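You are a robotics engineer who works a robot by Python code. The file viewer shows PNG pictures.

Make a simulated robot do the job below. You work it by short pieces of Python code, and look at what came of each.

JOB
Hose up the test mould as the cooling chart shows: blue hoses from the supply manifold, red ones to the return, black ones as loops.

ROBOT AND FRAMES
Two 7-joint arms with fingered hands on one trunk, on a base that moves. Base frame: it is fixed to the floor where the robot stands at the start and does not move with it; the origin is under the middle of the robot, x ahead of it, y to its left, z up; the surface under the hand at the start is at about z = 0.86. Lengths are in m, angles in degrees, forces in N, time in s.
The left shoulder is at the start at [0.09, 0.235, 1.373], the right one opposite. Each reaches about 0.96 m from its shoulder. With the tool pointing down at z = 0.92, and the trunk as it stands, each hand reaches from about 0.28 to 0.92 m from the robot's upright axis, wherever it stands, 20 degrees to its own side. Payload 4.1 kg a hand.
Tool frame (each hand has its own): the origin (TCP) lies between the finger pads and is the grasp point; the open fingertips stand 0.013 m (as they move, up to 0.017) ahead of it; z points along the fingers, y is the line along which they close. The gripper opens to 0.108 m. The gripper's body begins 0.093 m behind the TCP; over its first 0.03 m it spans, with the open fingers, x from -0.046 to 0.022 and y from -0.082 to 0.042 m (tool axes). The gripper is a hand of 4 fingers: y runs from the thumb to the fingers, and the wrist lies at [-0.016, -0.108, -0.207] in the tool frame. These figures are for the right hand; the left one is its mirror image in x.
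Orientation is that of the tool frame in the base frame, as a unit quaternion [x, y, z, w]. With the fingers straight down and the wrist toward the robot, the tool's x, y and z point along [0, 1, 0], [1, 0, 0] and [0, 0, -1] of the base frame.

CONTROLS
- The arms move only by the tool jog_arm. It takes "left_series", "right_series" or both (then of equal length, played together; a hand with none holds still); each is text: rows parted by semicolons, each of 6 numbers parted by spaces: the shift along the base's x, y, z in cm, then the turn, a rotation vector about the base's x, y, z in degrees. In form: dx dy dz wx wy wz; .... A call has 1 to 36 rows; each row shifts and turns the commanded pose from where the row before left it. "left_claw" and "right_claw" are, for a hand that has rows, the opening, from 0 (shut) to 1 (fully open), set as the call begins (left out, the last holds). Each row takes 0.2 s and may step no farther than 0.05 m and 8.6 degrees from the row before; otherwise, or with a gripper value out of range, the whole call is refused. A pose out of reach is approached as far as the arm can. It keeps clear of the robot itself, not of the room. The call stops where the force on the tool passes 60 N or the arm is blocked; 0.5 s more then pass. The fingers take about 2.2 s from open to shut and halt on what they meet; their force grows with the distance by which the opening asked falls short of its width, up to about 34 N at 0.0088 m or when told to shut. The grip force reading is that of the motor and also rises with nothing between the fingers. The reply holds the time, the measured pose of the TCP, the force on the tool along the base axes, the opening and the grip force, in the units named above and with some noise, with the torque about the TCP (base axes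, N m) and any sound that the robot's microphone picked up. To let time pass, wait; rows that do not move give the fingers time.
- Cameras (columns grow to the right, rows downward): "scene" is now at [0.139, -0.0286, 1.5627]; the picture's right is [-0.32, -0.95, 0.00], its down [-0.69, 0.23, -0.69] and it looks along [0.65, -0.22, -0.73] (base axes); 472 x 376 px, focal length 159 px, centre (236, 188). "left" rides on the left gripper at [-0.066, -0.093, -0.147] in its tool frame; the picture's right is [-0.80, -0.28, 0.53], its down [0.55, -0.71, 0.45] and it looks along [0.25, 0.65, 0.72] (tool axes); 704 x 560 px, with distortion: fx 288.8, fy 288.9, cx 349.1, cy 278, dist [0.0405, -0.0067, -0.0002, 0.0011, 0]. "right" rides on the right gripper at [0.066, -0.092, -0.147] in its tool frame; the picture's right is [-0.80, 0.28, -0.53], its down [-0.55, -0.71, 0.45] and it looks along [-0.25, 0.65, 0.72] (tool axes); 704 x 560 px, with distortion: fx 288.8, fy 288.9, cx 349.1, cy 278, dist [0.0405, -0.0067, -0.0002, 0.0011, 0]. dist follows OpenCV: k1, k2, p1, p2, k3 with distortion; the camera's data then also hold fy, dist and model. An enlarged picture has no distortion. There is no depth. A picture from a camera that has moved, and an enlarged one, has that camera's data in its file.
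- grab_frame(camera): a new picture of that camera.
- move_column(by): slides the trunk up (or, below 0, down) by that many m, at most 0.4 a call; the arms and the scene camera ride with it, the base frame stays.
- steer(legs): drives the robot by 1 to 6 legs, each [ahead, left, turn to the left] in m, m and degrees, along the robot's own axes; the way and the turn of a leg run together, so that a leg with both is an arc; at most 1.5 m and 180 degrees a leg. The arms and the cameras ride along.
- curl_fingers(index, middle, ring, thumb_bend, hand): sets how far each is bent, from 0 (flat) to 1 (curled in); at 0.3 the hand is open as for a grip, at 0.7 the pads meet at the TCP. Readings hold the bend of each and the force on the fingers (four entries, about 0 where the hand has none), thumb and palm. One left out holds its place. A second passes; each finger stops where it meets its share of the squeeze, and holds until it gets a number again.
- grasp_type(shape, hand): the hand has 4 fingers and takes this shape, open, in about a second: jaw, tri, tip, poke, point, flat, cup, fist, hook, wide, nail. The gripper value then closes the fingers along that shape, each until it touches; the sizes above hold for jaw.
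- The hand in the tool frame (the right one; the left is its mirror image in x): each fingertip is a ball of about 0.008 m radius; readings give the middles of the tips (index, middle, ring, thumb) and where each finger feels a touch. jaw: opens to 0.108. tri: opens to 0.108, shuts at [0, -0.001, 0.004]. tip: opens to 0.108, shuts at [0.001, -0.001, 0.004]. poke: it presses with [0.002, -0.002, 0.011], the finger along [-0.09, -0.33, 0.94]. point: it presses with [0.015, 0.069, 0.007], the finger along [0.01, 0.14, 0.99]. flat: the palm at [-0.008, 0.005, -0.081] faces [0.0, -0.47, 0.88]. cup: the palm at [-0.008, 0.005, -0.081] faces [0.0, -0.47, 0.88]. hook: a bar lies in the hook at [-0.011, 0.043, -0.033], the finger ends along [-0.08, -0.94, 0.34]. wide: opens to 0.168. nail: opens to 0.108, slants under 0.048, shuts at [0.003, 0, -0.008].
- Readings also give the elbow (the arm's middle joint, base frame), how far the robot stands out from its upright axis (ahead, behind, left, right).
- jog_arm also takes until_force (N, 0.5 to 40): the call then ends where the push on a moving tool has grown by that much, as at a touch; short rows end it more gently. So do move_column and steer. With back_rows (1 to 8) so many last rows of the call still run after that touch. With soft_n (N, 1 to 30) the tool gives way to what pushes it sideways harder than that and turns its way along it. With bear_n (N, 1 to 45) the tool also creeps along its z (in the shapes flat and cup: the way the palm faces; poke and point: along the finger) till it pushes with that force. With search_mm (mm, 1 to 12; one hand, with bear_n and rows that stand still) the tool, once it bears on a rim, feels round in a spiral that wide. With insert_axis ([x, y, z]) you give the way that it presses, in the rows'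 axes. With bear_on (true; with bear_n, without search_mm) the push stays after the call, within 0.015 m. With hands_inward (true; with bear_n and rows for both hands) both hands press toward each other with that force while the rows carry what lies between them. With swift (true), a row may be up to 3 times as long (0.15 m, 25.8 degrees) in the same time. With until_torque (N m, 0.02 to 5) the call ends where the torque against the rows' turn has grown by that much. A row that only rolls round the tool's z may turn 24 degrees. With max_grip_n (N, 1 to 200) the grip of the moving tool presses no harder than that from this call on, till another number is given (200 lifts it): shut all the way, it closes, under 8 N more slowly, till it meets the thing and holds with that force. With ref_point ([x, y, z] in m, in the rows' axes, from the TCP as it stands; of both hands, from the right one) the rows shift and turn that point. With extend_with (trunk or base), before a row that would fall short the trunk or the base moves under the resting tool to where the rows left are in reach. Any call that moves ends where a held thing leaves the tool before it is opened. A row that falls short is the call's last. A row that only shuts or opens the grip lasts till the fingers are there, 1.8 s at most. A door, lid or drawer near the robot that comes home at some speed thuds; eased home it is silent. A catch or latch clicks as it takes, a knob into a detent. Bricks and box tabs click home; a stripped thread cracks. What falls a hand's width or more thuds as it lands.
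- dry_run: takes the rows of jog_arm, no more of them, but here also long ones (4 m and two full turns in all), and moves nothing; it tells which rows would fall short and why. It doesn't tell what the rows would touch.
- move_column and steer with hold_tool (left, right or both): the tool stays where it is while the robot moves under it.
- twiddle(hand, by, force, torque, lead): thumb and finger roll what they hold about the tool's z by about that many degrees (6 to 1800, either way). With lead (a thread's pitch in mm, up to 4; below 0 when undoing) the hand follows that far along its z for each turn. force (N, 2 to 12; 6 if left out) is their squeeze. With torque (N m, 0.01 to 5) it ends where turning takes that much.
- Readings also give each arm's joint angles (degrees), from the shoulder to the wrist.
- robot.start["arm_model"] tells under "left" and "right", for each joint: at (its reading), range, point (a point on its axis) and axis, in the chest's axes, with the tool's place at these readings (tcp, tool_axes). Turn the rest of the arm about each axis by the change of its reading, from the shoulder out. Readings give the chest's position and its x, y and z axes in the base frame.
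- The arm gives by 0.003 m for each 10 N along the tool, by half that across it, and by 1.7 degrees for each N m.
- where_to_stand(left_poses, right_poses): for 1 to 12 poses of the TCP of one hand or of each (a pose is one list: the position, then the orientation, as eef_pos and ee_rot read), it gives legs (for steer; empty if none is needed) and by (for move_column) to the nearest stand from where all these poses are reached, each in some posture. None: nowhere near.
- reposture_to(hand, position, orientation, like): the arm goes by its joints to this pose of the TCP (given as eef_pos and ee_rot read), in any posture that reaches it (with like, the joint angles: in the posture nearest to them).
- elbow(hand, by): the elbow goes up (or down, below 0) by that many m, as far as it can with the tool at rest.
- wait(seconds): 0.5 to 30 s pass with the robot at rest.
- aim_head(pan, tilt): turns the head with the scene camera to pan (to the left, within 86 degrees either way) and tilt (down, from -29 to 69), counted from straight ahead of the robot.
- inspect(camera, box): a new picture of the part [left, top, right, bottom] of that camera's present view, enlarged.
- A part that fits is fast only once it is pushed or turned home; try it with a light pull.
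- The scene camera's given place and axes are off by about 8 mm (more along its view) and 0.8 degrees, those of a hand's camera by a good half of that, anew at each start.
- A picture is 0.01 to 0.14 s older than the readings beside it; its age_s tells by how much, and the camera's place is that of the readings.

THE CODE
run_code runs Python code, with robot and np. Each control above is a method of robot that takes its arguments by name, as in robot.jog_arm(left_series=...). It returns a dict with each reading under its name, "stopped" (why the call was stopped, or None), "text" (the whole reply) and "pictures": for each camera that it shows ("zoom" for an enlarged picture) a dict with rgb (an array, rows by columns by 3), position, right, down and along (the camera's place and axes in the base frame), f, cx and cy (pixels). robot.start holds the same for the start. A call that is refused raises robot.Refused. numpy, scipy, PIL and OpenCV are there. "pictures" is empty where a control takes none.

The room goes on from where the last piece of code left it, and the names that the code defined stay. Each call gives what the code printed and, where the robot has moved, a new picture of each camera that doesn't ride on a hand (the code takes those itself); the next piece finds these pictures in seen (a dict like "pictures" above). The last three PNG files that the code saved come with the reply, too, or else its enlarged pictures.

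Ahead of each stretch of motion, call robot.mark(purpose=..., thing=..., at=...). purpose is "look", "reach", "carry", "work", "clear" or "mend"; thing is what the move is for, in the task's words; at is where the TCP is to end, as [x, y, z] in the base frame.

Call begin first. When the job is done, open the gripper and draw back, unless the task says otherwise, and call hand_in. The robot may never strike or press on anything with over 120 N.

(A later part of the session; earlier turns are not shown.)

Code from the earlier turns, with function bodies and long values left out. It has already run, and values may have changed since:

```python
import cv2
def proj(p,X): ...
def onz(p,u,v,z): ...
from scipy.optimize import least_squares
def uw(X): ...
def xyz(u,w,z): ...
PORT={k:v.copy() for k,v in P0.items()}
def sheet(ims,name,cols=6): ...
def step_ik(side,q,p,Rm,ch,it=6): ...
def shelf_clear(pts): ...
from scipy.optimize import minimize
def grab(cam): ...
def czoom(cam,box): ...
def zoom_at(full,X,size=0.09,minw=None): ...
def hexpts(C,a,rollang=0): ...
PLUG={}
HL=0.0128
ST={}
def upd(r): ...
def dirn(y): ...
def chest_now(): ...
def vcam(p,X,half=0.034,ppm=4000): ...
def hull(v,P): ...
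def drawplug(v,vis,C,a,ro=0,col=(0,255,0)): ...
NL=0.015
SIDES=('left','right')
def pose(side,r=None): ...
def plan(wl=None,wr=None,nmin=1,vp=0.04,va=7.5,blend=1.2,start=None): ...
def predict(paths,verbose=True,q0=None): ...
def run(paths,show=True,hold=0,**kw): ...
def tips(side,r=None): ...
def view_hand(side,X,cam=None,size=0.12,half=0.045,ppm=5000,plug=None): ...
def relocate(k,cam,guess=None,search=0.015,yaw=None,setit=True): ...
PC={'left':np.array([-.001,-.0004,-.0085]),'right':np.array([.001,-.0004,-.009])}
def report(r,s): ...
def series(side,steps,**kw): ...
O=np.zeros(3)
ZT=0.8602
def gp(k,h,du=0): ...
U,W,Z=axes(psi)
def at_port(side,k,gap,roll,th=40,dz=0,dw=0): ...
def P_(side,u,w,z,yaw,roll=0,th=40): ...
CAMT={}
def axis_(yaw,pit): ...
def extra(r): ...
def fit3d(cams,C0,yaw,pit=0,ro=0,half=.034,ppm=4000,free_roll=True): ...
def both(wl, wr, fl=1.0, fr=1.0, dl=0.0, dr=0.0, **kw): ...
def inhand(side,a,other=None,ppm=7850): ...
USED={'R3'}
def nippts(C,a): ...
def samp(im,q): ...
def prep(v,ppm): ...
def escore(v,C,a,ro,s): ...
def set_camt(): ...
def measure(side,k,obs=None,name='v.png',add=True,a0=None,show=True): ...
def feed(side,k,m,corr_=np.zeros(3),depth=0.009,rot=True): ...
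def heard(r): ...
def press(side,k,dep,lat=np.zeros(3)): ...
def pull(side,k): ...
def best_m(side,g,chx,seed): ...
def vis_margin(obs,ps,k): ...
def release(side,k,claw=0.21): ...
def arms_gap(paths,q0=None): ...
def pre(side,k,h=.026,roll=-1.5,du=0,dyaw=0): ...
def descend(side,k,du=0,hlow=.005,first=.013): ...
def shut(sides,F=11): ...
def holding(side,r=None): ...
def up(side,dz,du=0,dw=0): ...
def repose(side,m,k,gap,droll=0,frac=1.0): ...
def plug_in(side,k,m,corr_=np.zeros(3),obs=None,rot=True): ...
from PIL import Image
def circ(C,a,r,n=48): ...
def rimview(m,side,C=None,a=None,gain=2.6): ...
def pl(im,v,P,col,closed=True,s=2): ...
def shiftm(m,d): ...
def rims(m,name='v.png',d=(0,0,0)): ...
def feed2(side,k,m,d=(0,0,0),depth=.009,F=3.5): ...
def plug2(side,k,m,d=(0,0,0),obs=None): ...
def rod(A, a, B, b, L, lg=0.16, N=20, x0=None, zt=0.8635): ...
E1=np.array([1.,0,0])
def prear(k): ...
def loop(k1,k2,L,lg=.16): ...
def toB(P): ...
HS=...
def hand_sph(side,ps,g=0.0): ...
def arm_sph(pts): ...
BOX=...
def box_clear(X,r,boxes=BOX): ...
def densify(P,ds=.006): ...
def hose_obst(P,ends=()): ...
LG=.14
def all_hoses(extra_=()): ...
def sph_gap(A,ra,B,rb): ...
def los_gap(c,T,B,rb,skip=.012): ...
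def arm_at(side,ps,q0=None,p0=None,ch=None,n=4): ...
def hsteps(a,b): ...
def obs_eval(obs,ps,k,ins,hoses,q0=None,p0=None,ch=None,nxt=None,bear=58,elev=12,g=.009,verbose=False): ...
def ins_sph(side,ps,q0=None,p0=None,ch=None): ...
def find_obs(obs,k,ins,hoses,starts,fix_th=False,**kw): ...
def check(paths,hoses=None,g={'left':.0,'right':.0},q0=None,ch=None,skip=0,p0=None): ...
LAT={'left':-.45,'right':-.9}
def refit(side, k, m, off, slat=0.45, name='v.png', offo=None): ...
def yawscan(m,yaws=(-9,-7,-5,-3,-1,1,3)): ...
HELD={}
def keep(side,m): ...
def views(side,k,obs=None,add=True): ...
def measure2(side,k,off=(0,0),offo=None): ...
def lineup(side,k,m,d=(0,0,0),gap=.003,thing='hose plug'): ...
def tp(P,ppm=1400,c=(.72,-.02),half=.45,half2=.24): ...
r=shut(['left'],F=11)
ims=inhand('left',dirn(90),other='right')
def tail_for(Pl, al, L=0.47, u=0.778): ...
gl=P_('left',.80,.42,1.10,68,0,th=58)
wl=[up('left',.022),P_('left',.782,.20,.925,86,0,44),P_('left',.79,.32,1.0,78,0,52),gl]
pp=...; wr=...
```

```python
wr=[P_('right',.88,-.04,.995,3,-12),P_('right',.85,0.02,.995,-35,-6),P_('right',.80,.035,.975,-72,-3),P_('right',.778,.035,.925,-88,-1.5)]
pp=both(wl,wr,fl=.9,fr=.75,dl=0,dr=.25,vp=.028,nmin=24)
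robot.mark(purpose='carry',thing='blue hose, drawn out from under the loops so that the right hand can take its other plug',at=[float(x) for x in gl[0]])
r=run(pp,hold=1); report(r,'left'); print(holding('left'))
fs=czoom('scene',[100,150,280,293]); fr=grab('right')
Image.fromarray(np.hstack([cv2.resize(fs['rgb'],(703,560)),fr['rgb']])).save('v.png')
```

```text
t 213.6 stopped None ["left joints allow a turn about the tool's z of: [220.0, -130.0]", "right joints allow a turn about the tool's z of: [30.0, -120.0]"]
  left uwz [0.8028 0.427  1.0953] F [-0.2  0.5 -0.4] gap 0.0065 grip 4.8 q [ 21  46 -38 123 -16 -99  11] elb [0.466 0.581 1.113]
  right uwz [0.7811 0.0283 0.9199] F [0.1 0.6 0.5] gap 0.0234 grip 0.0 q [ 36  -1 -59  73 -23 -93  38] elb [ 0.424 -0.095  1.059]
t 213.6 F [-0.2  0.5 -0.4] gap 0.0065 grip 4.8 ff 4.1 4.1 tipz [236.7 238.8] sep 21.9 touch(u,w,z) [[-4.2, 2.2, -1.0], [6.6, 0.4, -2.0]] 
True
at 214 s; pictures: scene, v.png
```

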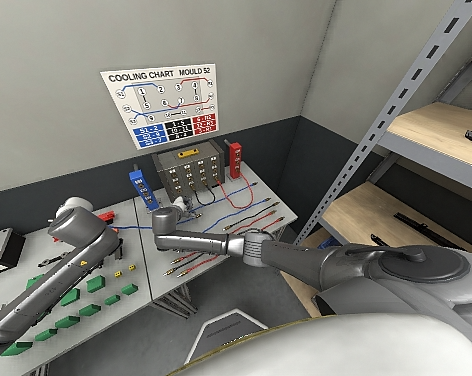

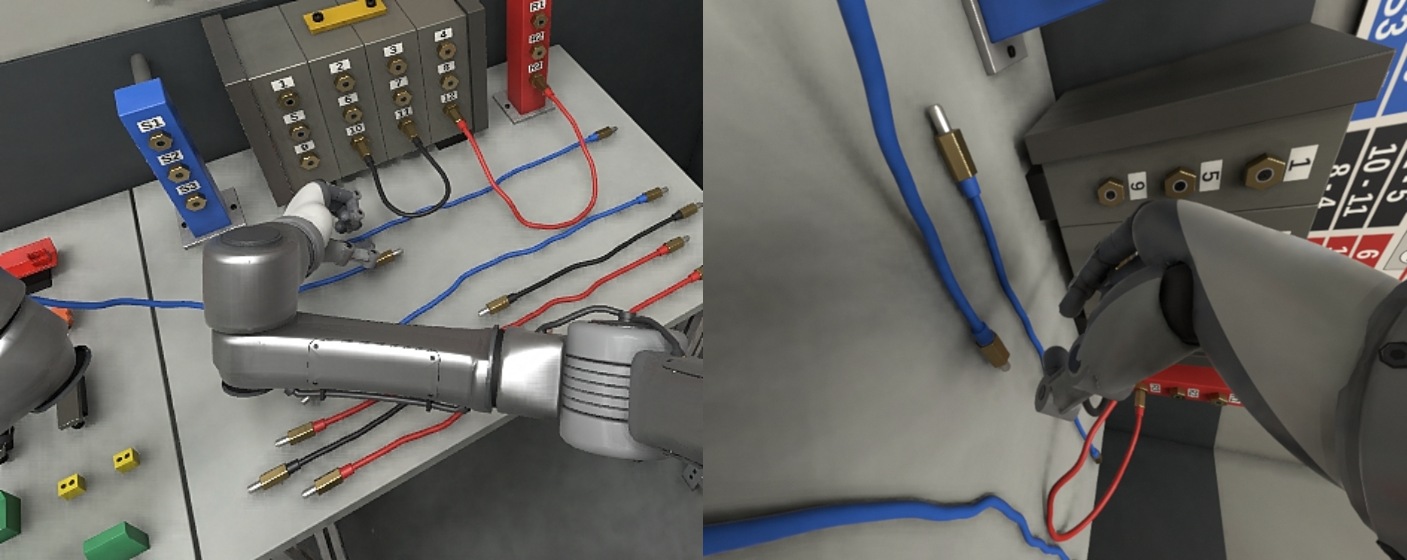

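```python
X0=onz(fr,993-703,352,.868); print(uw(X0))
v1=relocate('H3R','right',guess=X0,search=.01,yaw=-90); 
C,yaw,pit,ims=fit3d(['right','scene'],PLUG['H3R'][0],PLUG['H3R'][1],0)
ims.append(view_hand('right',C,size=.1,half=.034,ppm=6010,plug=(PLUG['H3R'][0],dirn(PLUG['H3R'][1]))))
sheet([i[:409,:409] for i in ims],'v.png',3)
```

```text
[0.7698 0.0176 0.868 ]
H3R right [0.7718 0.0188 0.868 ] -88.17909269981554 0.983
fit [0.7742 0.0151 0.8655] yaw -87.3 pitch 0.1 roll 4 cost 0.181
at 214 s; pictures: v.png
```

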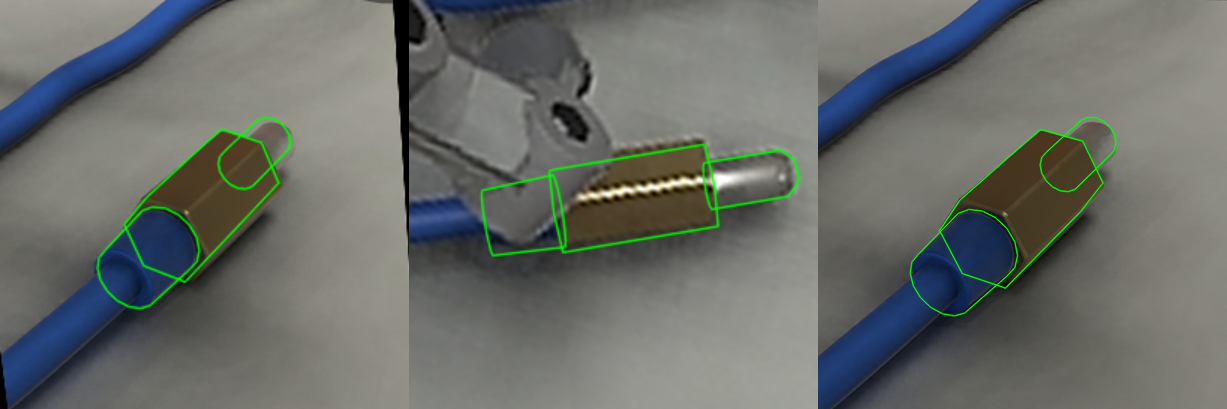

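```python
PLUG['H3R']=[xyz(.773,.017,.8674),-87.7]
def look_pinch(side,k,name='v.png',other=None):
    C=PLUG[k][0]; a=dirn(PLUG[k][1]); X0=gp(k,.009); ims=[]; VS={}
    for cam,size in ((side,.13),('scene',.1))+(((other,.12),) if other else ()):
        z_=zoom_at(grab(cam),X0,size=size)
        if z_ is None: continue
        v=vcam(z_,X0+(a*.008 if cam=='scene' else 0),.035,8000); vis=np.clip(v['rgb']*(1.2 if cam=='scene' else 1.5),0,255).astype(np.uint8); drawplug(v,vis,C,a); VS[cam]=v
        t=tips(side)[[0,3]]; cv2.line(vis,*[tuple(int(x*16) for x in proj(v,p)) for p in t],(255,255,0),1,cv2.LINE_AA,4); ims.append(vis)
    sheet(ims,name,3); mid=tips(side)[[0,3]].mean(0); y_=np.cross(Z,a)
    print('tips mid vs aim: along %.1f left %.1f up %.1f'%((mid-gp(k,0))@a*1000,(mid-gp(k,0))@y_*1000,(mid[2]-ZT)*1000)); return VS
def reach_down(side,k,thing,dyaw=0):
    g=pre(side,k,h=.022,dyaw=dyaw); robot.mark(purpose='reach',thing=thing,at=[float(x) for x in pre(side,k,h=.009,dyaw=dyaw)[0]])
    return g
g=reach_down('right','H3R','blue hose, right plug')
r=run(plan(wr=[g],vp=.02),show=False); r=descend('right','H3R'); VS=look_pinch('right','H3R')
```

```text
t 216.5 F [ 0.8 -0.5  0.4] gap 0.0234 grip 0.0 ff 0.0 0.9 tipz [ 8.2 10.2] sep 39.9 touch(u,w,z) [None, [4.3, -1.7, -9.8]] stopped in row 5 (right hand): the force on the tool changed by as much as was asked; the commanded pose now lies on the row's line, as far along as the tool got
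tips mid vs aim: along -0.7 left -2.0 up 9.0
at 216 s; pictures: scene, v.png
```

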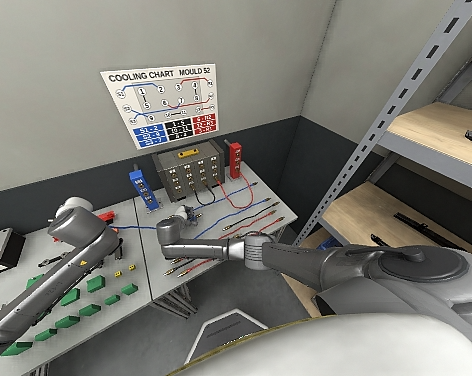

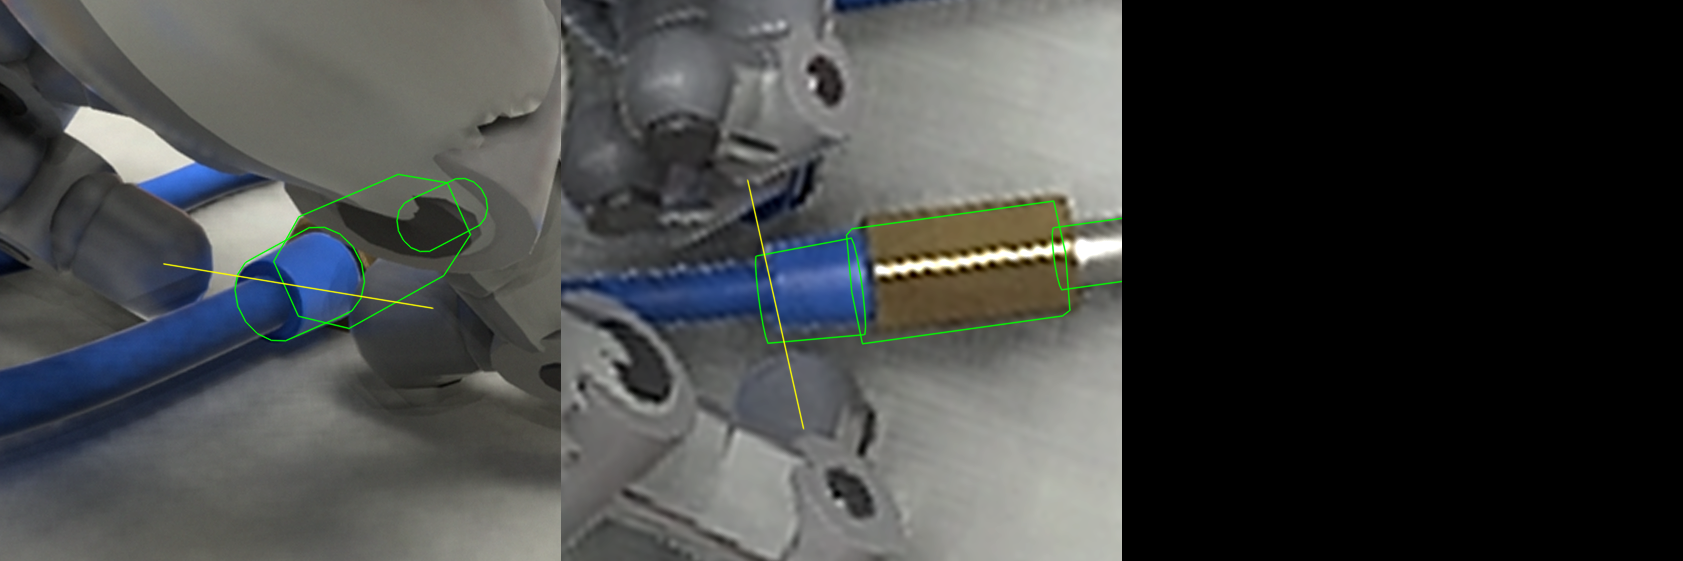

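```python
def shut2(D,F=11):
    # D: side -> (forward, left) mm along the plug held by that hand
    ser={}
    for s,(k,f,l) in D.items():
        a=dirn(PLUG[k][1]); d=(a*f+np.cross(Z,a)*l)/10; ser[s+'_series']='%.3f %.3f 0 0 0 0;0 0 0 0 0 0;0 0 0 0 0 0'%(d[0],d[1]); ser[s+'_claw']=0
    r=upd(robot.jog_arm(**ser,max_grip_n=F))
    if min(r[s+'_grasp_force'] for s in D)<4.5: r=upd(robot.jog_arm(**{s+'_series':'0 0 0 0 0 0;0 0 0 0 0 0' for s in D}))
    for s in D: report(r,s); print('holding',holding(s))
    return r
r=shut2({'right':('H3R',1.0,2.0)}); VS=look_pinch('right','H3R')
```

```text
t 217.5 F [0.8 0.2 2.3] gap 0.0024 grip 8.5 ff 6.0 2.4 tipz [8.8 9.5] sep 24.4 touch(u,w,z) [[-4.3, -1.3, -6.6], [7.2, -2.8, -1.8]] 
holding True
tips mid vs aim: along -0.8 left 3.6 up 9.0
at 217 s; pictures: scene, v.png
```

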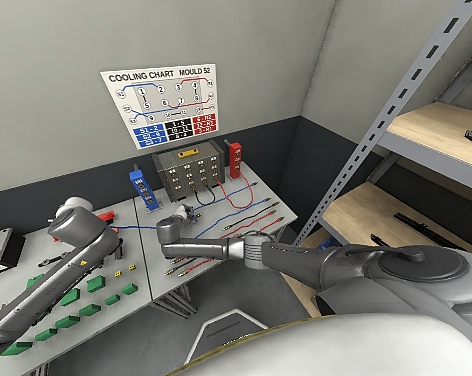

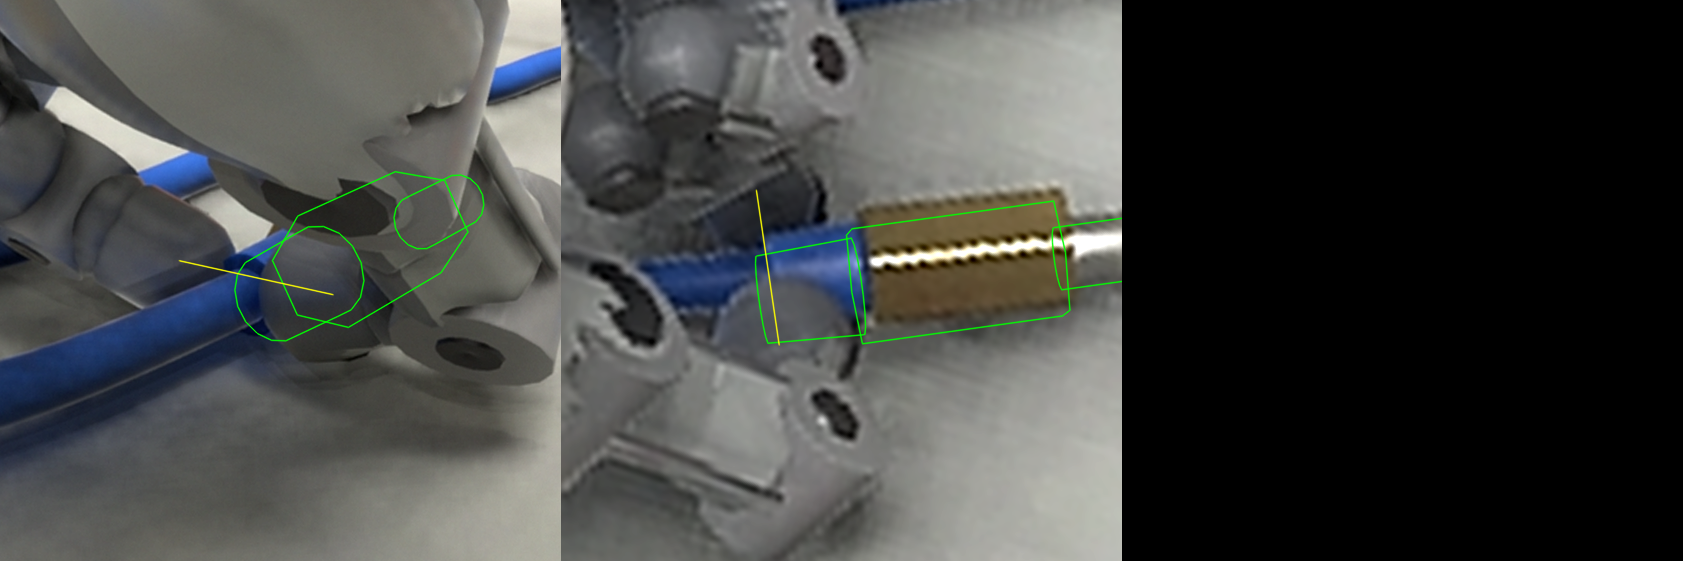

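```python
r=series('right',[O,O]); report(r,'right'); print(np.round(np.array(ST['right_fingertips'])[[0,3]]*1000,1)); VS=look_pinch('right','H3R')
```

```text
t 218.4 F [-0.3 -0.4  2.6] gap 0.0055 grip 10.9 ff 9.8 9.4 tipz [ 8.9 10.5] sep 21.0 touch(u,w,z) [[-3.9, -1.5, -0.9], [6.7, -3.6, -2.9]] 
[[ 3.1 11.1 -7. ]
 [ 2.1 -9.8 -9.1]]
tips mid vs aim: along -0.8 left 2.5 up 9.5
at 218 s; pictures: scene, v.png
```

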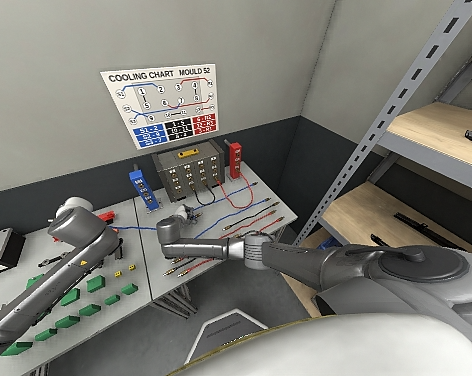

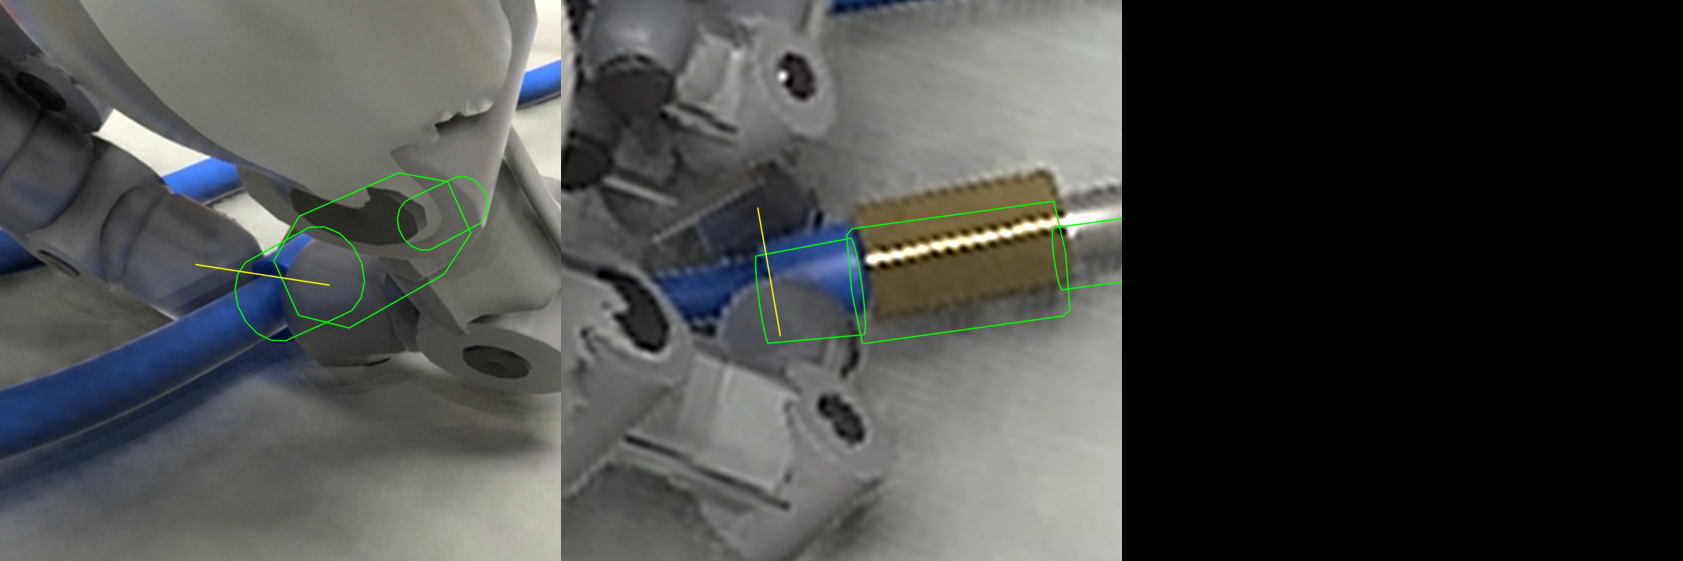

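```python
HOLD={'left':True,'right':True}
def plug_dir(side,Rm): t=np.radians(40); return Rm@np.array([np.cos(t)*(1 if side=='left' else -1),0,np.sin(t)])
def hand_sph(side,ps,g=0.0):
    S=HS[:,:3]*[1 if side=='left' else -1,1,1]; S[:,1]+=HS[:,4]*(0 if HOLD[side] else g); X=ps[0]+S@ps[1].T; r=HS[:,3]
    if HOLD[side]=='p':
        X=np.vstack([X,ps[0]+ps[1]@PC[side]+plug_dir(side,ps[1])*np.array([[.028],[.046]])]); r=np.r_[r,.008,.004]
    return uw(X),r
def held_rod(pl,pr,L,x0=None):
    E_=[]
    for s,ps in (('left',pl),('right',pr)):
        if isinstance(ps,str): E_+=[prear(ps),E1]
        else: a=plug_dir(s,ps[1]); E_+=[uw(ps[0]+ps[1]@PC[s]-a*.002),uw(a)]
    return rod(*E_,L,LG,x0=x0)
HOLD={'left':True,'right':'p'}
gL=at_port('left','S3',.008,0,dz=.003); g7=at_port('right','7',.008,2,dz=.003)
ins=ins_sph('left',gL); print(np.round(arm_at('left',gL,n=10)[0]))
Hh=held_rod(gL,P_('right',.84,.04,.99,0,0),.47)
qm=arm_at('right',P_('right',.83,.04,.97,-20,0),n=10)[0]; pm=P_('right',.83,.04,.97,-20,0)
oR=find_obs('right','S3',ins,all_hoses([hose_obst(Hh[2:-4])]),[(.84,.05,.97,0,0),(.83,.0,.98,-15,0)],elev=8,bear=56,q0=qm,p0=pm,nxt=g7)
```

```text
[ 35.  50. -61. 102.  27. -30. -19.]
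[  0.841   0.045   0.979   1.85  -18.132  46.742]
cost 4.9 px 22 bear 52 elev 9 D 0.34 | box 0.022 hose 0.030 other 0.060 shelf 0.042 los 0.015 0.009 | err 0.000 marg 58 steps 7.1 q [ 51  35 -79  86  25   1 -11]
[  0.842   0.011   0.961 -11.074  -3.278  42.903]
cost 4.7 px 22 bear 49 elev 12 D 0.35 | box 0.022 hose 0.012 other 0.079 shelf 0.046 los 0.019 0.018 | err 0.000 marg 53 steps 3.9 q [ 50  35 -75  91  20 -25  -8]
at 218 s; pictures: none, as the robot has not moved
```

```python
oR=P_('right',.842,.026,.969,-6,-11,43); obs_eval('right',oR,'S3',ins,all_hoses([hose_obst(Hh[2:-4])]),verbose=True,q0=qm,p0=pm,elev=8,bear=56)
wl=[P_('left',.80,.33,1.02,42,0,50),P_('left',.825,.23,.96,12,0,42),gL]
wr=[up('right',.022),P_('right',.785,.04,.935,-70,-2),P_('right',.81,.035,.965,-35,-7,42),oR]
HOLD={'left':'p','right':'p'}
pp=both(wl,wr,fl=1,fr=.9,vp=.022,va=6); Q=check(pp,skip=1)
def hose_along(pp,L,every=3):
    x0=None; n=len(next(iter(pp.values())))
    for i in list(range(0,n,every))+[n-1]:
        ps={s:(pp[s][i] if s in pp else pose(s)) for s in SIDES}; P=held_rod(ps['left'],ps['right'],L,x0); x0=P.copy(); D=densify(P[1:-1]); r_=np.full(len(D),.0035)
        print(i,'span %.3f'%np.linalg.norm(P[0]-P[-1]),'mid',np.round(P[10],3),'minz %.3f'%P[3:-3,2].min(),'box %.3f hoses %.3f'%(box_clear(D,r_,BOX[:3]+BOX[4:]),sph_gap(D,r_,*all_hoses())),'hands %.3f %.3f'%tuple(sph_gap(D[5:-5],r_[5:-5],*hand_sph(s,ps[s])) for s in SIDES))
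hose_along(pp,.47)
```

```text
cost 4.5 px 16 bear 51 elev 11 D 0.35 | box 0.021 hose 0.016 other 0.071 shelf 0.041 los 0.017 0.014 | err 0.000 marg 54 steps 2.4 q [ 50  36 -76  90  24 -13  -9]
17 rows {'l box': (0.008, 17), 'l tab': (0.082, 17), 'l -err': (-0.0, 17), 'l marg': (16.846, 0), 'r box': (0.021, 17), 'r tab': (0.012, 0), 'r -err': (-0.0, 17), 'r marg': (21.686, 0), 'shelf': (0.039, 17), 'arms': (0.071, 17), 'l hose': (0.153, 17), 'r hose': (0.001, 5)}
{'left': [36, 51, -64, 102, 25, -28, -15], 'right': [52, 36, -80, 88, 14, -10, 3]}
0 span 0.440 mid [0.763 0.261 0.933] minz 0.872 box 0.055 hoses 0.097 hands 0.042 0.034
3 span 0.375 mid [0.719 0.258 0.897] minz 0.875 box 0.036 hoses 0.078 hands 0.039 0.038
6 span 0.315 mid [0.68  0.227 0.885] minz 0.876 box 0.048 hoses 0.070 hands 0.036 0.038
9 span 0.264 mid [0.66  0.191 0.881] minz 0.878 box 0.067 hoses 0.064 hands 0.036 0.036
12 span 0.219 mid [0.657 0.153 0.878] minz 0.878 box 0.091 hoses 0.056 hands 0.037 0.035
15 span 0.185 mid [0.67  0.122 0.874] minz 0.874 box 0.092 hoses 0.044 hands 0.039 0.036
17 span 0.175 mid [0.678 0.115 0.872] minz 0.871 box 0.080 hoses 0.040 hands 0.039 0.037
at 218 s; pictures: none, as the robot has not moved
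```

```python
oR=P_('right',.842,.026,.972,-6,-12,43)
wl=[P_('left',.81,.33,1.04,42,0,50),P_('left',.83,.23,.975,12,0,42),gL]
wr=[up('right',.025,dw=.003),P_('right',.785,.055,.955,-72,-2),P_('right',.815,.045,.985,-35,-7,42),oR]
pp=both(wl,wr,fl=1,fr=.9,vp=.022,va=6); Q=check(pp,skip=1)
robot.mark(purpose='carry',thing='blue hose to S3 and port 7',at=[float(x) for x in gL[0]])
r=run(pp,hold=2); report(r,'left'); report(r,'right')
if holding('left'): m=measure('left','S3',show=False); rims(m)
```

```text
18 rows {'l box': (0.008, 18), 'l tab': (0.082, 18), 'l -err': (-0.0, 18), 'l marg': (16.846, 0), 'r box': (0.021, 18), 'r tab': (0.012, 0), 'r -err': (-0.0, 18), 'r marg': (21.686, 0), 'shelf': (0.038, 18), 'arms': (0.072, 18), 'l hose': (0.153, 18), 'r hose': (0.014, 4)}
{'left': [35, 50, -62, 102, 27, -29, -18], 'right': [52, 36, -79, 88, 17, -10, -1]}
t 223.5 stopped None ["left joints allow a turn about the tool's z of: [240.0, -70.0]", "right joints allow a turn about the tool's z of: [60.0, -70.0]"]
  left uwz [0.8626 0.198  0.9374] F [ 1.  -0.4 -0.1] gap 0.004 grip 4.7 q [ 35  50 -61 103  26 -30 -18] elb [0.533 0.574 1.165]
  right uwz [0.8498 0.0271 0.9653] F [-0.4  0.4 -0.2] gap 0.0031 grip 4.7 q [ 51  36 -78  90  18 -12  -2] elb [ 0.454 -0.319  1.181]
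t 223.5 F [ 0.   0.  -0.4] gap 0.004 grip 4.7 ff 4.5 4.6 tipz [80.9 83.3] sep 21.3 touch(u,w,z) [[0.7, 5.2, -0.8], [2.1, -6.4, -2.4]] 
t 223.5 F [-0.3  0.1 -0.2] gap 0.0031 grip 4.7 ff 4.6 5.0 tipz [110.  107.3] sep 22.8 touch(u,w,z) [[-0.3, -6.2, -0.6], [2.1, 7.1, 0.0]] 
ports ['2', '3', 'S2'] 0.7 ['2', '6', 'S2', 'S3'] 0.3 | in hand [-0.5  0.1 -3.1  2.2 -1.5] score 46 | tip-port [-8.7 -4.5 -2.7] yaw -2.2 pitch -1.2 | pinch vs reading [-0.9 -1.9 -1.8]
at 223 s; pictures: scene, v.png
```

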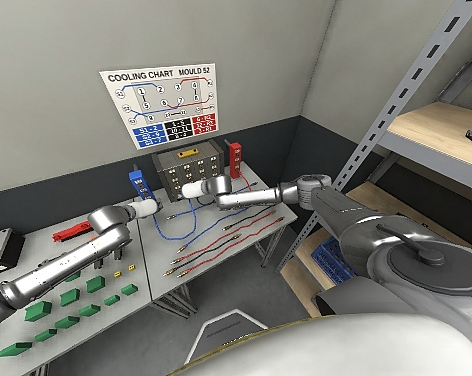

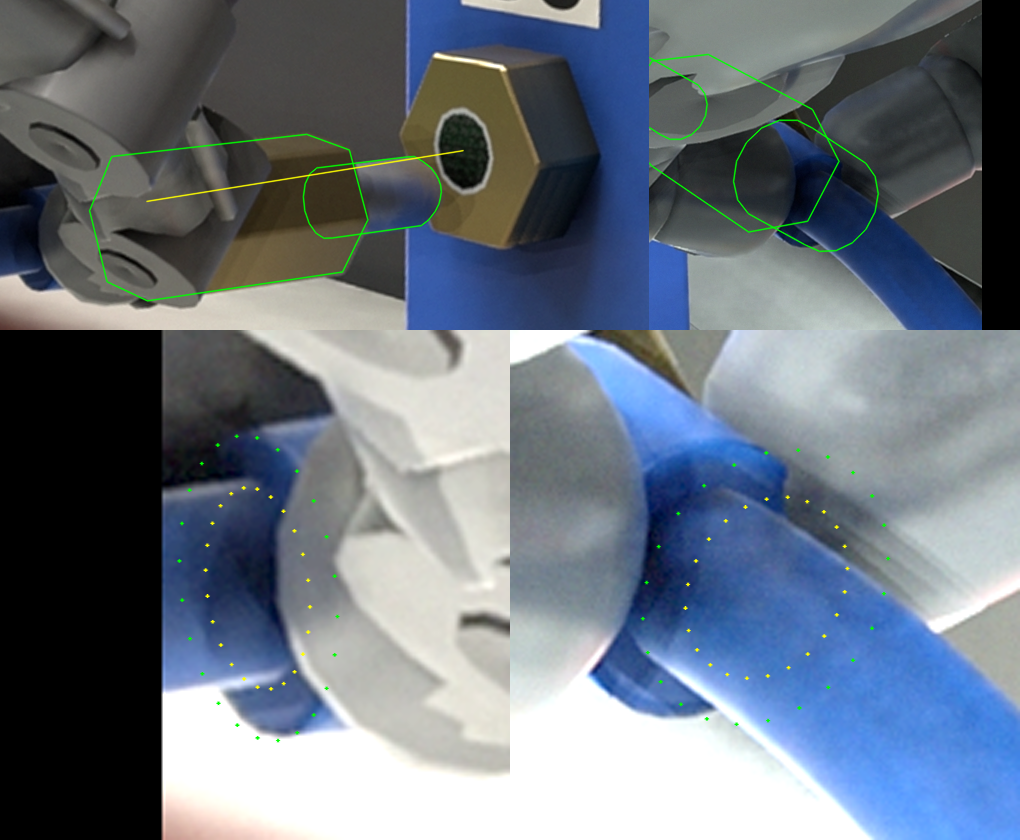

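```python
m2=refit('left','S3',m,(-68,-9),offo=9,slat=1.0); yawscan(m2,(-6,-4,-2,0,2,4))
```

```text
geom in hand [ 1.7 -0.8 -3.8 -1.7 -2. ] score 33 | tip-port [-5.2 -0.3 -3.8] yaw 1.7 pitch -1.7
fit in hand [-0.3 -1.8 -3.4  2.1 -1.8] score 47 | tip-port [-7.1 -2.6 -3.3] yaw -2.1 pitch -1.4
[(-6, np.float64(46.3)), (-4, np.float64(47.2)), (-2, np.float64(47.3)), (0, np.float64(44.6)), (2, np.float64(42.1)), (4, np.float64(40.8))]
at 223 s; pictures: v.png
```

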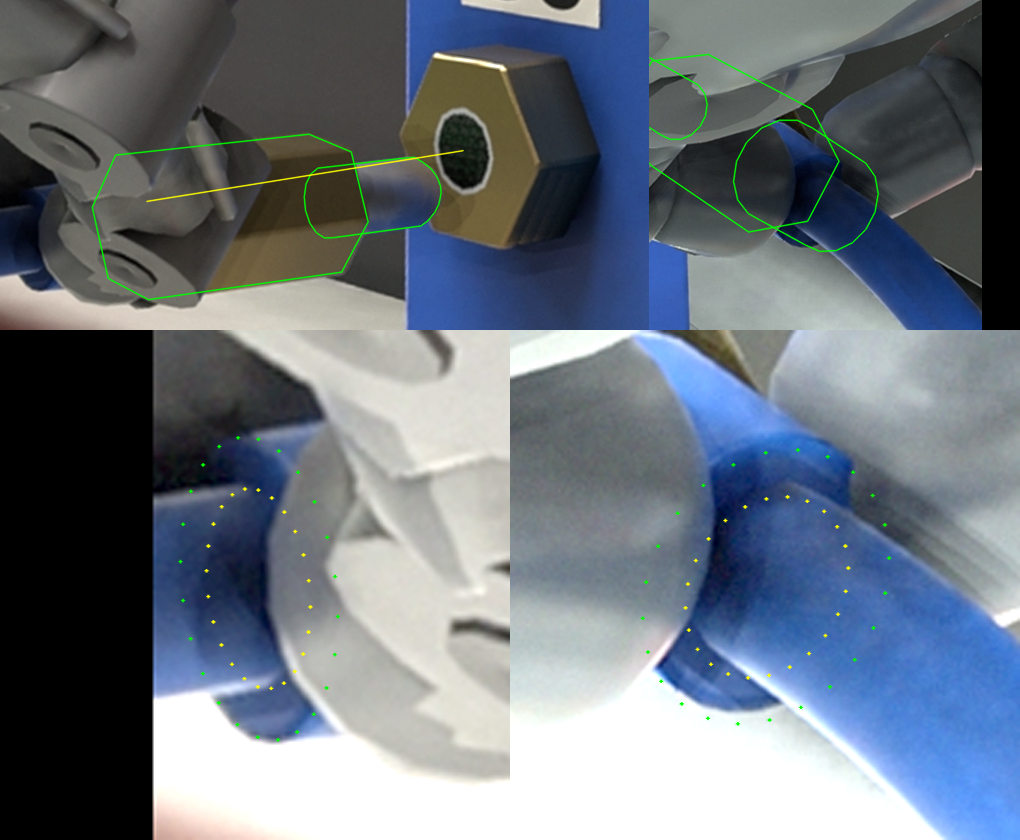

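```python
def refit(side,k,m,off,slat=.45,name='v.png',offo=None,yaw0=None):
    v,v2=m['v'],m['v2']; Xr0=m['C']-m['a']*(HL+.012); tgt=proj(v2,Xr0)+np.array(off)/3.; tgo=None if offo is None else proj(v,Xr0)[0]+offo/3.
    if offo is not None or yaw0 is not None: slat=1.2
    y0,sy=(0,6) if yaw0 is None else (yaw0,.4)
    own=m['own']; Rm=np.stack([own['right'],own['down'],own['along']],1)@CAMT[side][1].T; a_=plug_dir(side,Rm); yv=Rm[:,1]; nv=np.cross(a_,yv); nv*=np.sign(nv@(-Rm[:,2])); Pn=m['Pn']
    def ps(x):
        a=a_+yv*np.radians(x[3])+nv*np.radians(x[4]); a/=np.linalg.norm(a)
        return Pn+(a_*x[0]+yv*x[1]+nv*x[2])/1000+a*.0225,a,x[5]*4
    def pri(x):
        C,a,ro=ps(x); Xr=C-a*(HL+.012); e=(proj(v2,Xr)-tgt)/9.
        return np.array([e[0]/.15,e[1]/.5,(x[1]-LAT[side])/slat*1.7,(x[3]-y0)/sy,x[4]/10,0 if tgo is None else (proj(v,Xr)[0]-tgo)/9/.15])
    def cost(x,s): return -escore(v,*ps(x),s)+.5*(pri(x)**2).sum()
    def nm(x,s,st,n): return minimize(cost,x,args=(s,),method='Nelder-Mead',options=dict(initial_simplex=np.vstack([x,x+np.diag(st)]),xatol=.03,fatol=.01,maxfev=n))
    Cq=m['T']-m['a']*(HL+NL); tq=proj(v,Cq+m['a']*HL); cq=proj(v,Cq-m['a']*HL)
    def rs(y):
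        x=np.r_[y,0]; C,a,_=ps(x); return np.r_[pri(x),(proj(v,C+a*HL)-tq)/9/.1,(proj(v,C-a*HL)-cq)[1]/9/.2]
    x=np.r_[least_squares(rs,m['x'][:5]).x,m['x'][5]]
    b=nm(nm(x,.3,[.5,.3,.3,1,.6,1],450).x,.3,[.3,.2,.2,.6,.4,1],300)
    C,a,ro=ps(b.x); T=C+a*(HL+NL); d=uw(T-PORT[k])*1000; au=uw(a)
    print('fit in hand',np.round(b.x[:5],1),'score %.0f'%escore(v,C,a,ro,.3),'| tip-port',np.round(d,1),'yaw %.1f pitch %.1f'%(np.degrees(np.arctan2(au[1],au[0])),np.degrees(np.arcsin(au[2]))))
    m2=dict(m); m2.update(T=T,a=a,C=C,d=d,x=b.x)
    vis=np.clip(v['rgb']*1.4,0,255).astype(np.uint8)
    for P in (hexpts(C,a,ro),nippts(C,a)): cv2.polylines(vis,[hull(v,P)],True,(0,255,0),1,cv2.LINE_AA,4)
    cv2.line(vis,*[tuple(int(z*16) for z in proj(v,PORT[k]-U*d)) for d in (0,.045)],(255,255,0),1,cv2.LINE_AA,4)
    m2['im']=np.hstack([vis[160:490],m['im'][:,vis.shape[1]:]]); rims(m2,name); return m2
def measure2(side,k,off=(0,0),offo=None):
    m=views(side,k); return refit(side,k,m,off,offo=offo,yaw0=HELD[side]['x'][3])
LAT['left']=-1.0
keep('left',m2); r=lineup('left','S3',m2,thing='blue hose plug'); m=measure2('left','S3')
```

```text
t 224.5 F [-1.2 -0.7 -0.1] gap 0.0039 grip 4.8 ff 4.6 4.8 tipz [83.7 84.8] sep 20.7 touch(u,w,z) [[-0.1, 4.6, -0.8], [2.5, -6.2, -1.7]] 
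ports ['2', '3', 'S2'] 0.4 ['2', '6', '9', 'S2', 'S3'] 0.6 | pinch vs reading [-1.7 -2.2 -2.1]
slide (np.float64(1.0), np.float64(0.0))
fit in hand [ 0.6 -1.2 -3.8  2.3 -1.3] score 36 | tip-port [-4.5 -1.   0.3] yaw -0.5 pitch 0.2
at 225 s; pictures: scene, v.png
```

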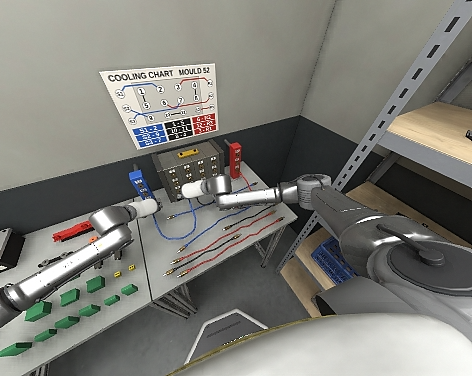

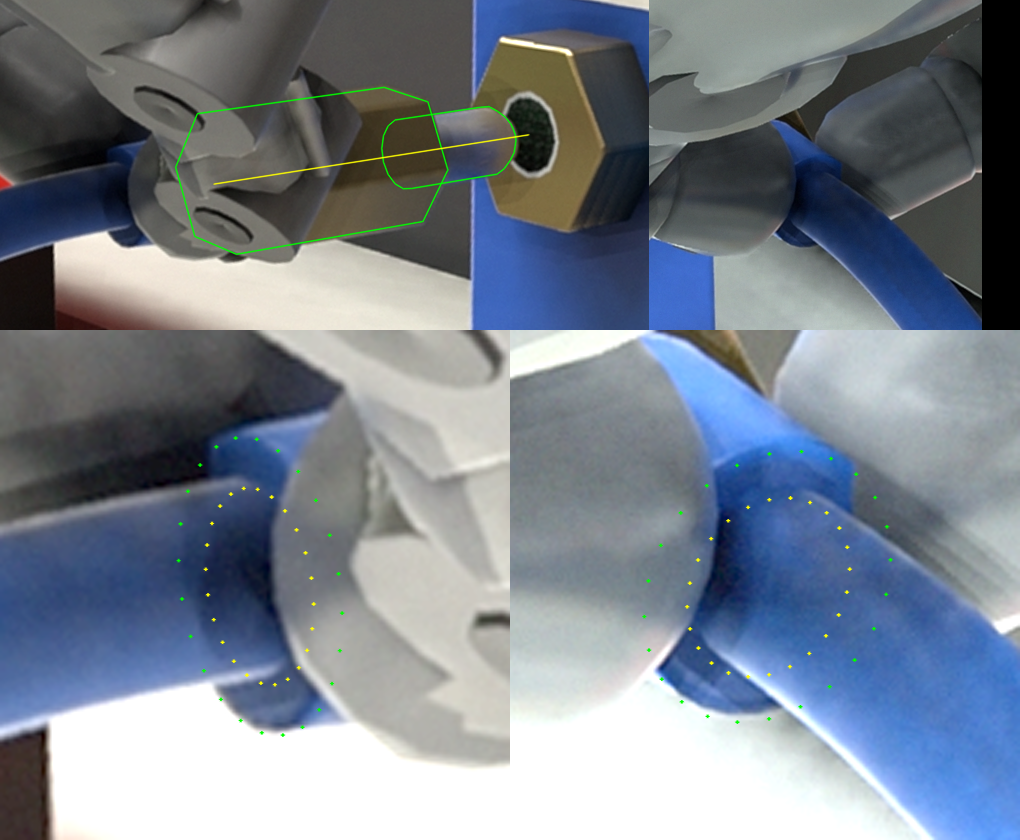

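```python
ok=plug2('left','S3',m,(.2,.3,0)); print(ok)
```

```text
t 226.8 F [1.7 0.3 0.2] gap 0.0032 grip 8.8 ff 7.0 7.6 tipz [84.6 86.3] sep 21.6 touch(u,w,z) [[1.2, 5.0, -1.5], [3.8, -6.1, -3.6]] stopped in row 8 (left hand): the force on the tool changed by as much as was asked; the commanded pose now lies on the row's line, as far along as the tool got
depth mm 6.7 []
t 229.6 F [-17.9   2.1   0.3] gap 0.0052 grip 24.7 ff 24.0 31.5 tipz [82.7 84.4] sep 21.6 touch(u,w,z) [[5.8, 3.5, -2.8], [6.6, -5.0, -2.3]] 
['heard: snap'] pinch-port [-32.4   0.4   5. ]
t 231.3 F [4.9 1.  1.8] gap 0.0025 grip 24.9 ff 18.7 20.9 tipz [81.9 83.3] sep 21.1 touch(u,w,z) [[5.1, 4.4, -2.8], [6.0, -6.1, -3.8]] 
[] moved back 0.8 pinch-port [-33.1   1.4   4.3]
True
at 231 s; pictures: scene, v.png
```

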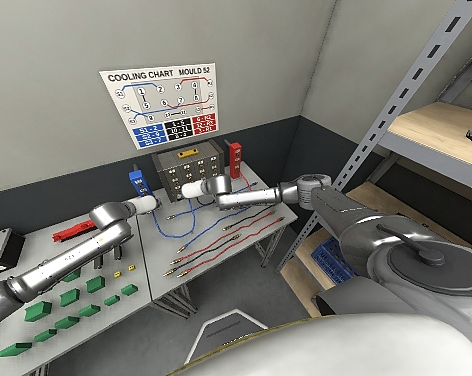

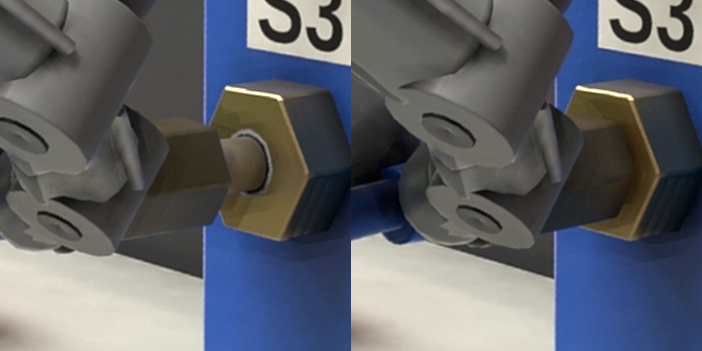

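```python
def letgo(side,k,thing,claw=.21):
    robot.mark(purpose='clear',thing=thing+' in port '+k,at=[float(x) for x in up(side,.03)[0]])
    F=np.array(ST.get(side+'_mean force',ST[side+'_force']))@U
    r=series(side,[U*max(F,0)*.0004,O,O],**{side+'_claw':claw}); report(r,side); USED.add(k); HOLD[side]=False; return r
HOLD={'left':False,'right':'p'}
g7=at_port('right','7',.008,2,dz=.003); ins=ins_sph('right',g7); print(np.round(arm_at('right',g7)[0]),shelf_clear(arm_at('right',g7)[2]))
Hh=held_rod('S3',g7,.47); hz=all_hoses([hose_obst(Hh[:-3],('S3',))])
oL=find_obs('left','7',ins,hz,[(.86,.10,.99,5,0),(.85,.12,.98,15,-5)],elev=7,bear=54,nxt=pre('left','H2L',h=.07,dyaw=-10))
```

```text
[  76.   47. -107.   89.   34.    1.   -4.] 0.004207396877481354
[ 0.868  0.116  0.954 17.107  2.255 37.899]
cost 5.5 px 46 bear 52 elev 7 D 0.32 | box 0.022 hose 0.036 other 0.088 shelf 1.000 los 0.050 0.052 | err 0.000 marg 48 steps 10.4 q [ 37  32 -56  96  13 -53  -4]
[ 0.868  0.117  0.954 17.048  2.443 38.403]
cost 5.5 px 46 bear 52 elev 6 D 0.32 | box 0.022 hose 0.036 other 0.088 shelf 1.000 los 0.050 0.052 | err 0.000 marg 48 steps 10.4 q [ 37  32 -56  96  12 -53  -4]
at 231 s; pictures: none, as the robot has not moved
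```

```python
g7=at_port('right','7',.008,6,dz=.003); ins=ins_sph('right',g7)
oL=find_obs('left','7',ins,hz,[(.868,.116,.93,17,2)],elev=0,bear=54,nxt=pre('left','H2L',h=.07,dyaw=-10))
wl=[up('left',.035,du=-.010),P_('left',.86,.15,.975,10,2),oL]; wr=[P_('right',.84,-.04,.995,-5,0,41),g7]
pp=both(wl,wr,fl=.9,fr=.85,dl=0,vp=.025,va=6); Q=check(pp,all_hoses([hose_obst(Hh[:8],('S3',))]),g={'left':.009,'right':0},skip=3)
```

```text
[ 0.87   0.119  0.929 17.313  1.575 41.034]
cost 5.4 px 54 bear 52 elev 0 D 0.32 | box 0.022 hose 0.026 other 0.093 shelf 1.000 los 0.048 0.050 | err 0.000 marg 52 steps 10.3 q [ 33  29 -54  92   6 -49  -5]
8 rows {'l box': (0.02, 0), 'l tab': (0.066, 8), 'l -err': (-0.0, 8), 'l marg': (39.89, 3), 'r box': (0.008, 7), 'r tab': (0.112, 0), 'r -err': (-0.0, 8), 'r marg': (38.32, 8), 'shelf': (0.002, 4), 'arms': (0.068, 0), 'l hose': (0.019, 6), 'r hose': (0.037, 3)}
{'left': [34, 30, -57, 92, 6, -48, -3], 'right': [77, 47, -109, 91, 37, -4, -7]}
at 231 s; pictures: none, as the robot has not moved
```

```python
letgo('left','S3','blue hose plug')
wl=[up('left',.035,du=-.010),P_('left',.86,.15,.975,10,2),oL]
pp=both(wl,wr,fl=.9,fr=.85,dl=0,dr=.15,vp=.022,va=6)
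robot.mark(purpose='carry',thing='blue hose plug to port 7',at=[float(x) for x in g7[0]])
r=run(pp,hold=2); report(r,'right')
if holding('right'): m=measure('right','7',show=False); rims(m)
```

```text
t 232.4 F [ 0.5  0.  -0.3] gap 0.0237 grip 0.0 ff 0.0 0.1 tipz [81.3 84.4] sep 39.8 touch(u,w,z) [None, None] 
t 235.5 stopped None ["left joints allow a turn about the tool's z of: [140.0, -80.0]", "right joints allow a turn about the tool's z of: [100.0, -30.0]"]
  left uwz [0.8764 0.1219 0.9249] F [0.8 0.3 0.7] gap 0.0232 grip 0.1 q [ 34  31 -56  94   5 -49  -2] elb [0.535 0.469 1.097]
  right uwz [ 0.8597 -0.0862  0.9913] F [ 1.2 -0.1  0.5] gap 0.0026 grip 4.7 q [  77   47 -108   92   36   -5   -7] elb [ 0.494 -0.351  1.347]
t 235.5 F [ 0.2  0.1 -0.4] gap 0.0026 grip 4.7 ff 4.6 4.8 tipz [132.9 137.1] sep 22.8 touch(u,w,z) [[1.0, -5.8, 0.8], [1.5, 6.6, -1.9]] 
ports ['3', '4', '8', '9', 'S1'] 0.5 ['2', '3', '6', '7', 'S2'] 0.7 | in hand [ 2.8  0.8 -5.   2.7 -1. ] score 49 | tip-port [-8.5  3.2 -3.9] yaw 2.6 pitch -1.3 | pinch vs reading [-0.9  1.3 -0.2]
at 235 s; pictures: scene, v.png
```

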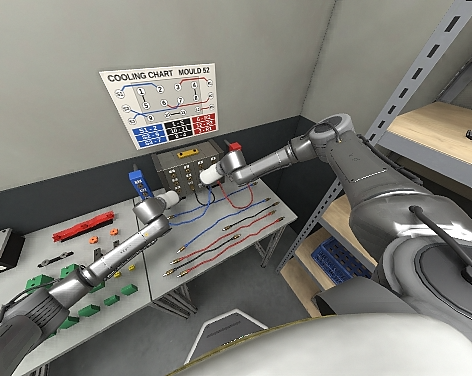

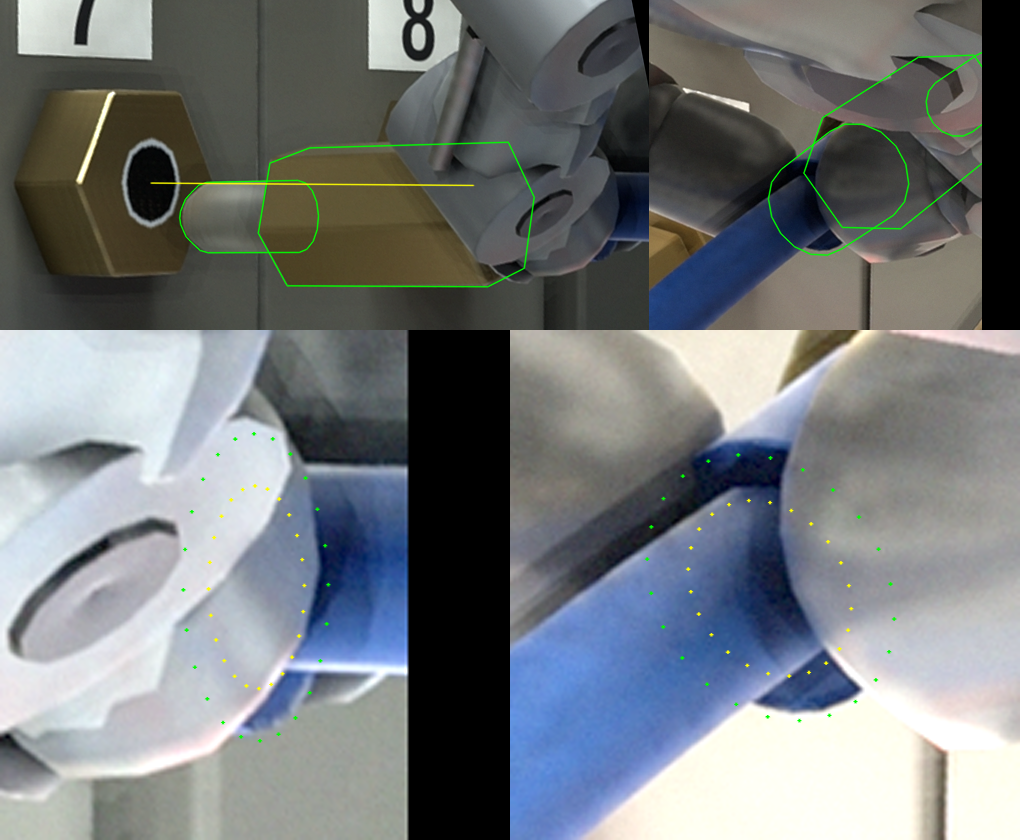

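```python
m2=refit('right','7',m,(12,-11),offo=-7,name='a.png'); yawscan(m2,(-2,0,2,4,6))
keep('right',m2); r=lineup('right','7',m2,thing='blue hose plug'); m=measure2('right','7')
```

```text
fit in hand [ 2.   0.4 -5.   2.2 -1. ] score 57 | tip-port [-8.   2.5 -3.9] yaw 2.1 pitch -1.3
[(-2, np.float64(50.8)), (0, np.float64(56.2)), (2, np.float64(57.2)), (4, np.float64(54.4)), (6, np.float64(52.5))]
t 236.3 F [0.9 0.1 0.2] gap 0.0026 grip 4.6 ff 4.5 4.7 tipz [136.8 141.1] sep 22.8 touch(u,w,z) [[-0.6, -6.0, -0.4], [1.4, 7.0, -2.4]] 
ports ['3', '4', '8', '9', 'S1'] 0.4 ['2', '3', '6', '7', 'S2'] 0.7 | pinch vs reading [-0.3  1.2 -1.6]
slide (np.float64(0.0), np.float64(0.0))
fit in hand [ 2.   0.3 -5.1  2.4 -0.8] score 54 | tip-port [-3.2  0.7  0.2] yaw 0.3 pitch 0.5
at 236 s; pictures: scene, a.png, v.png
```

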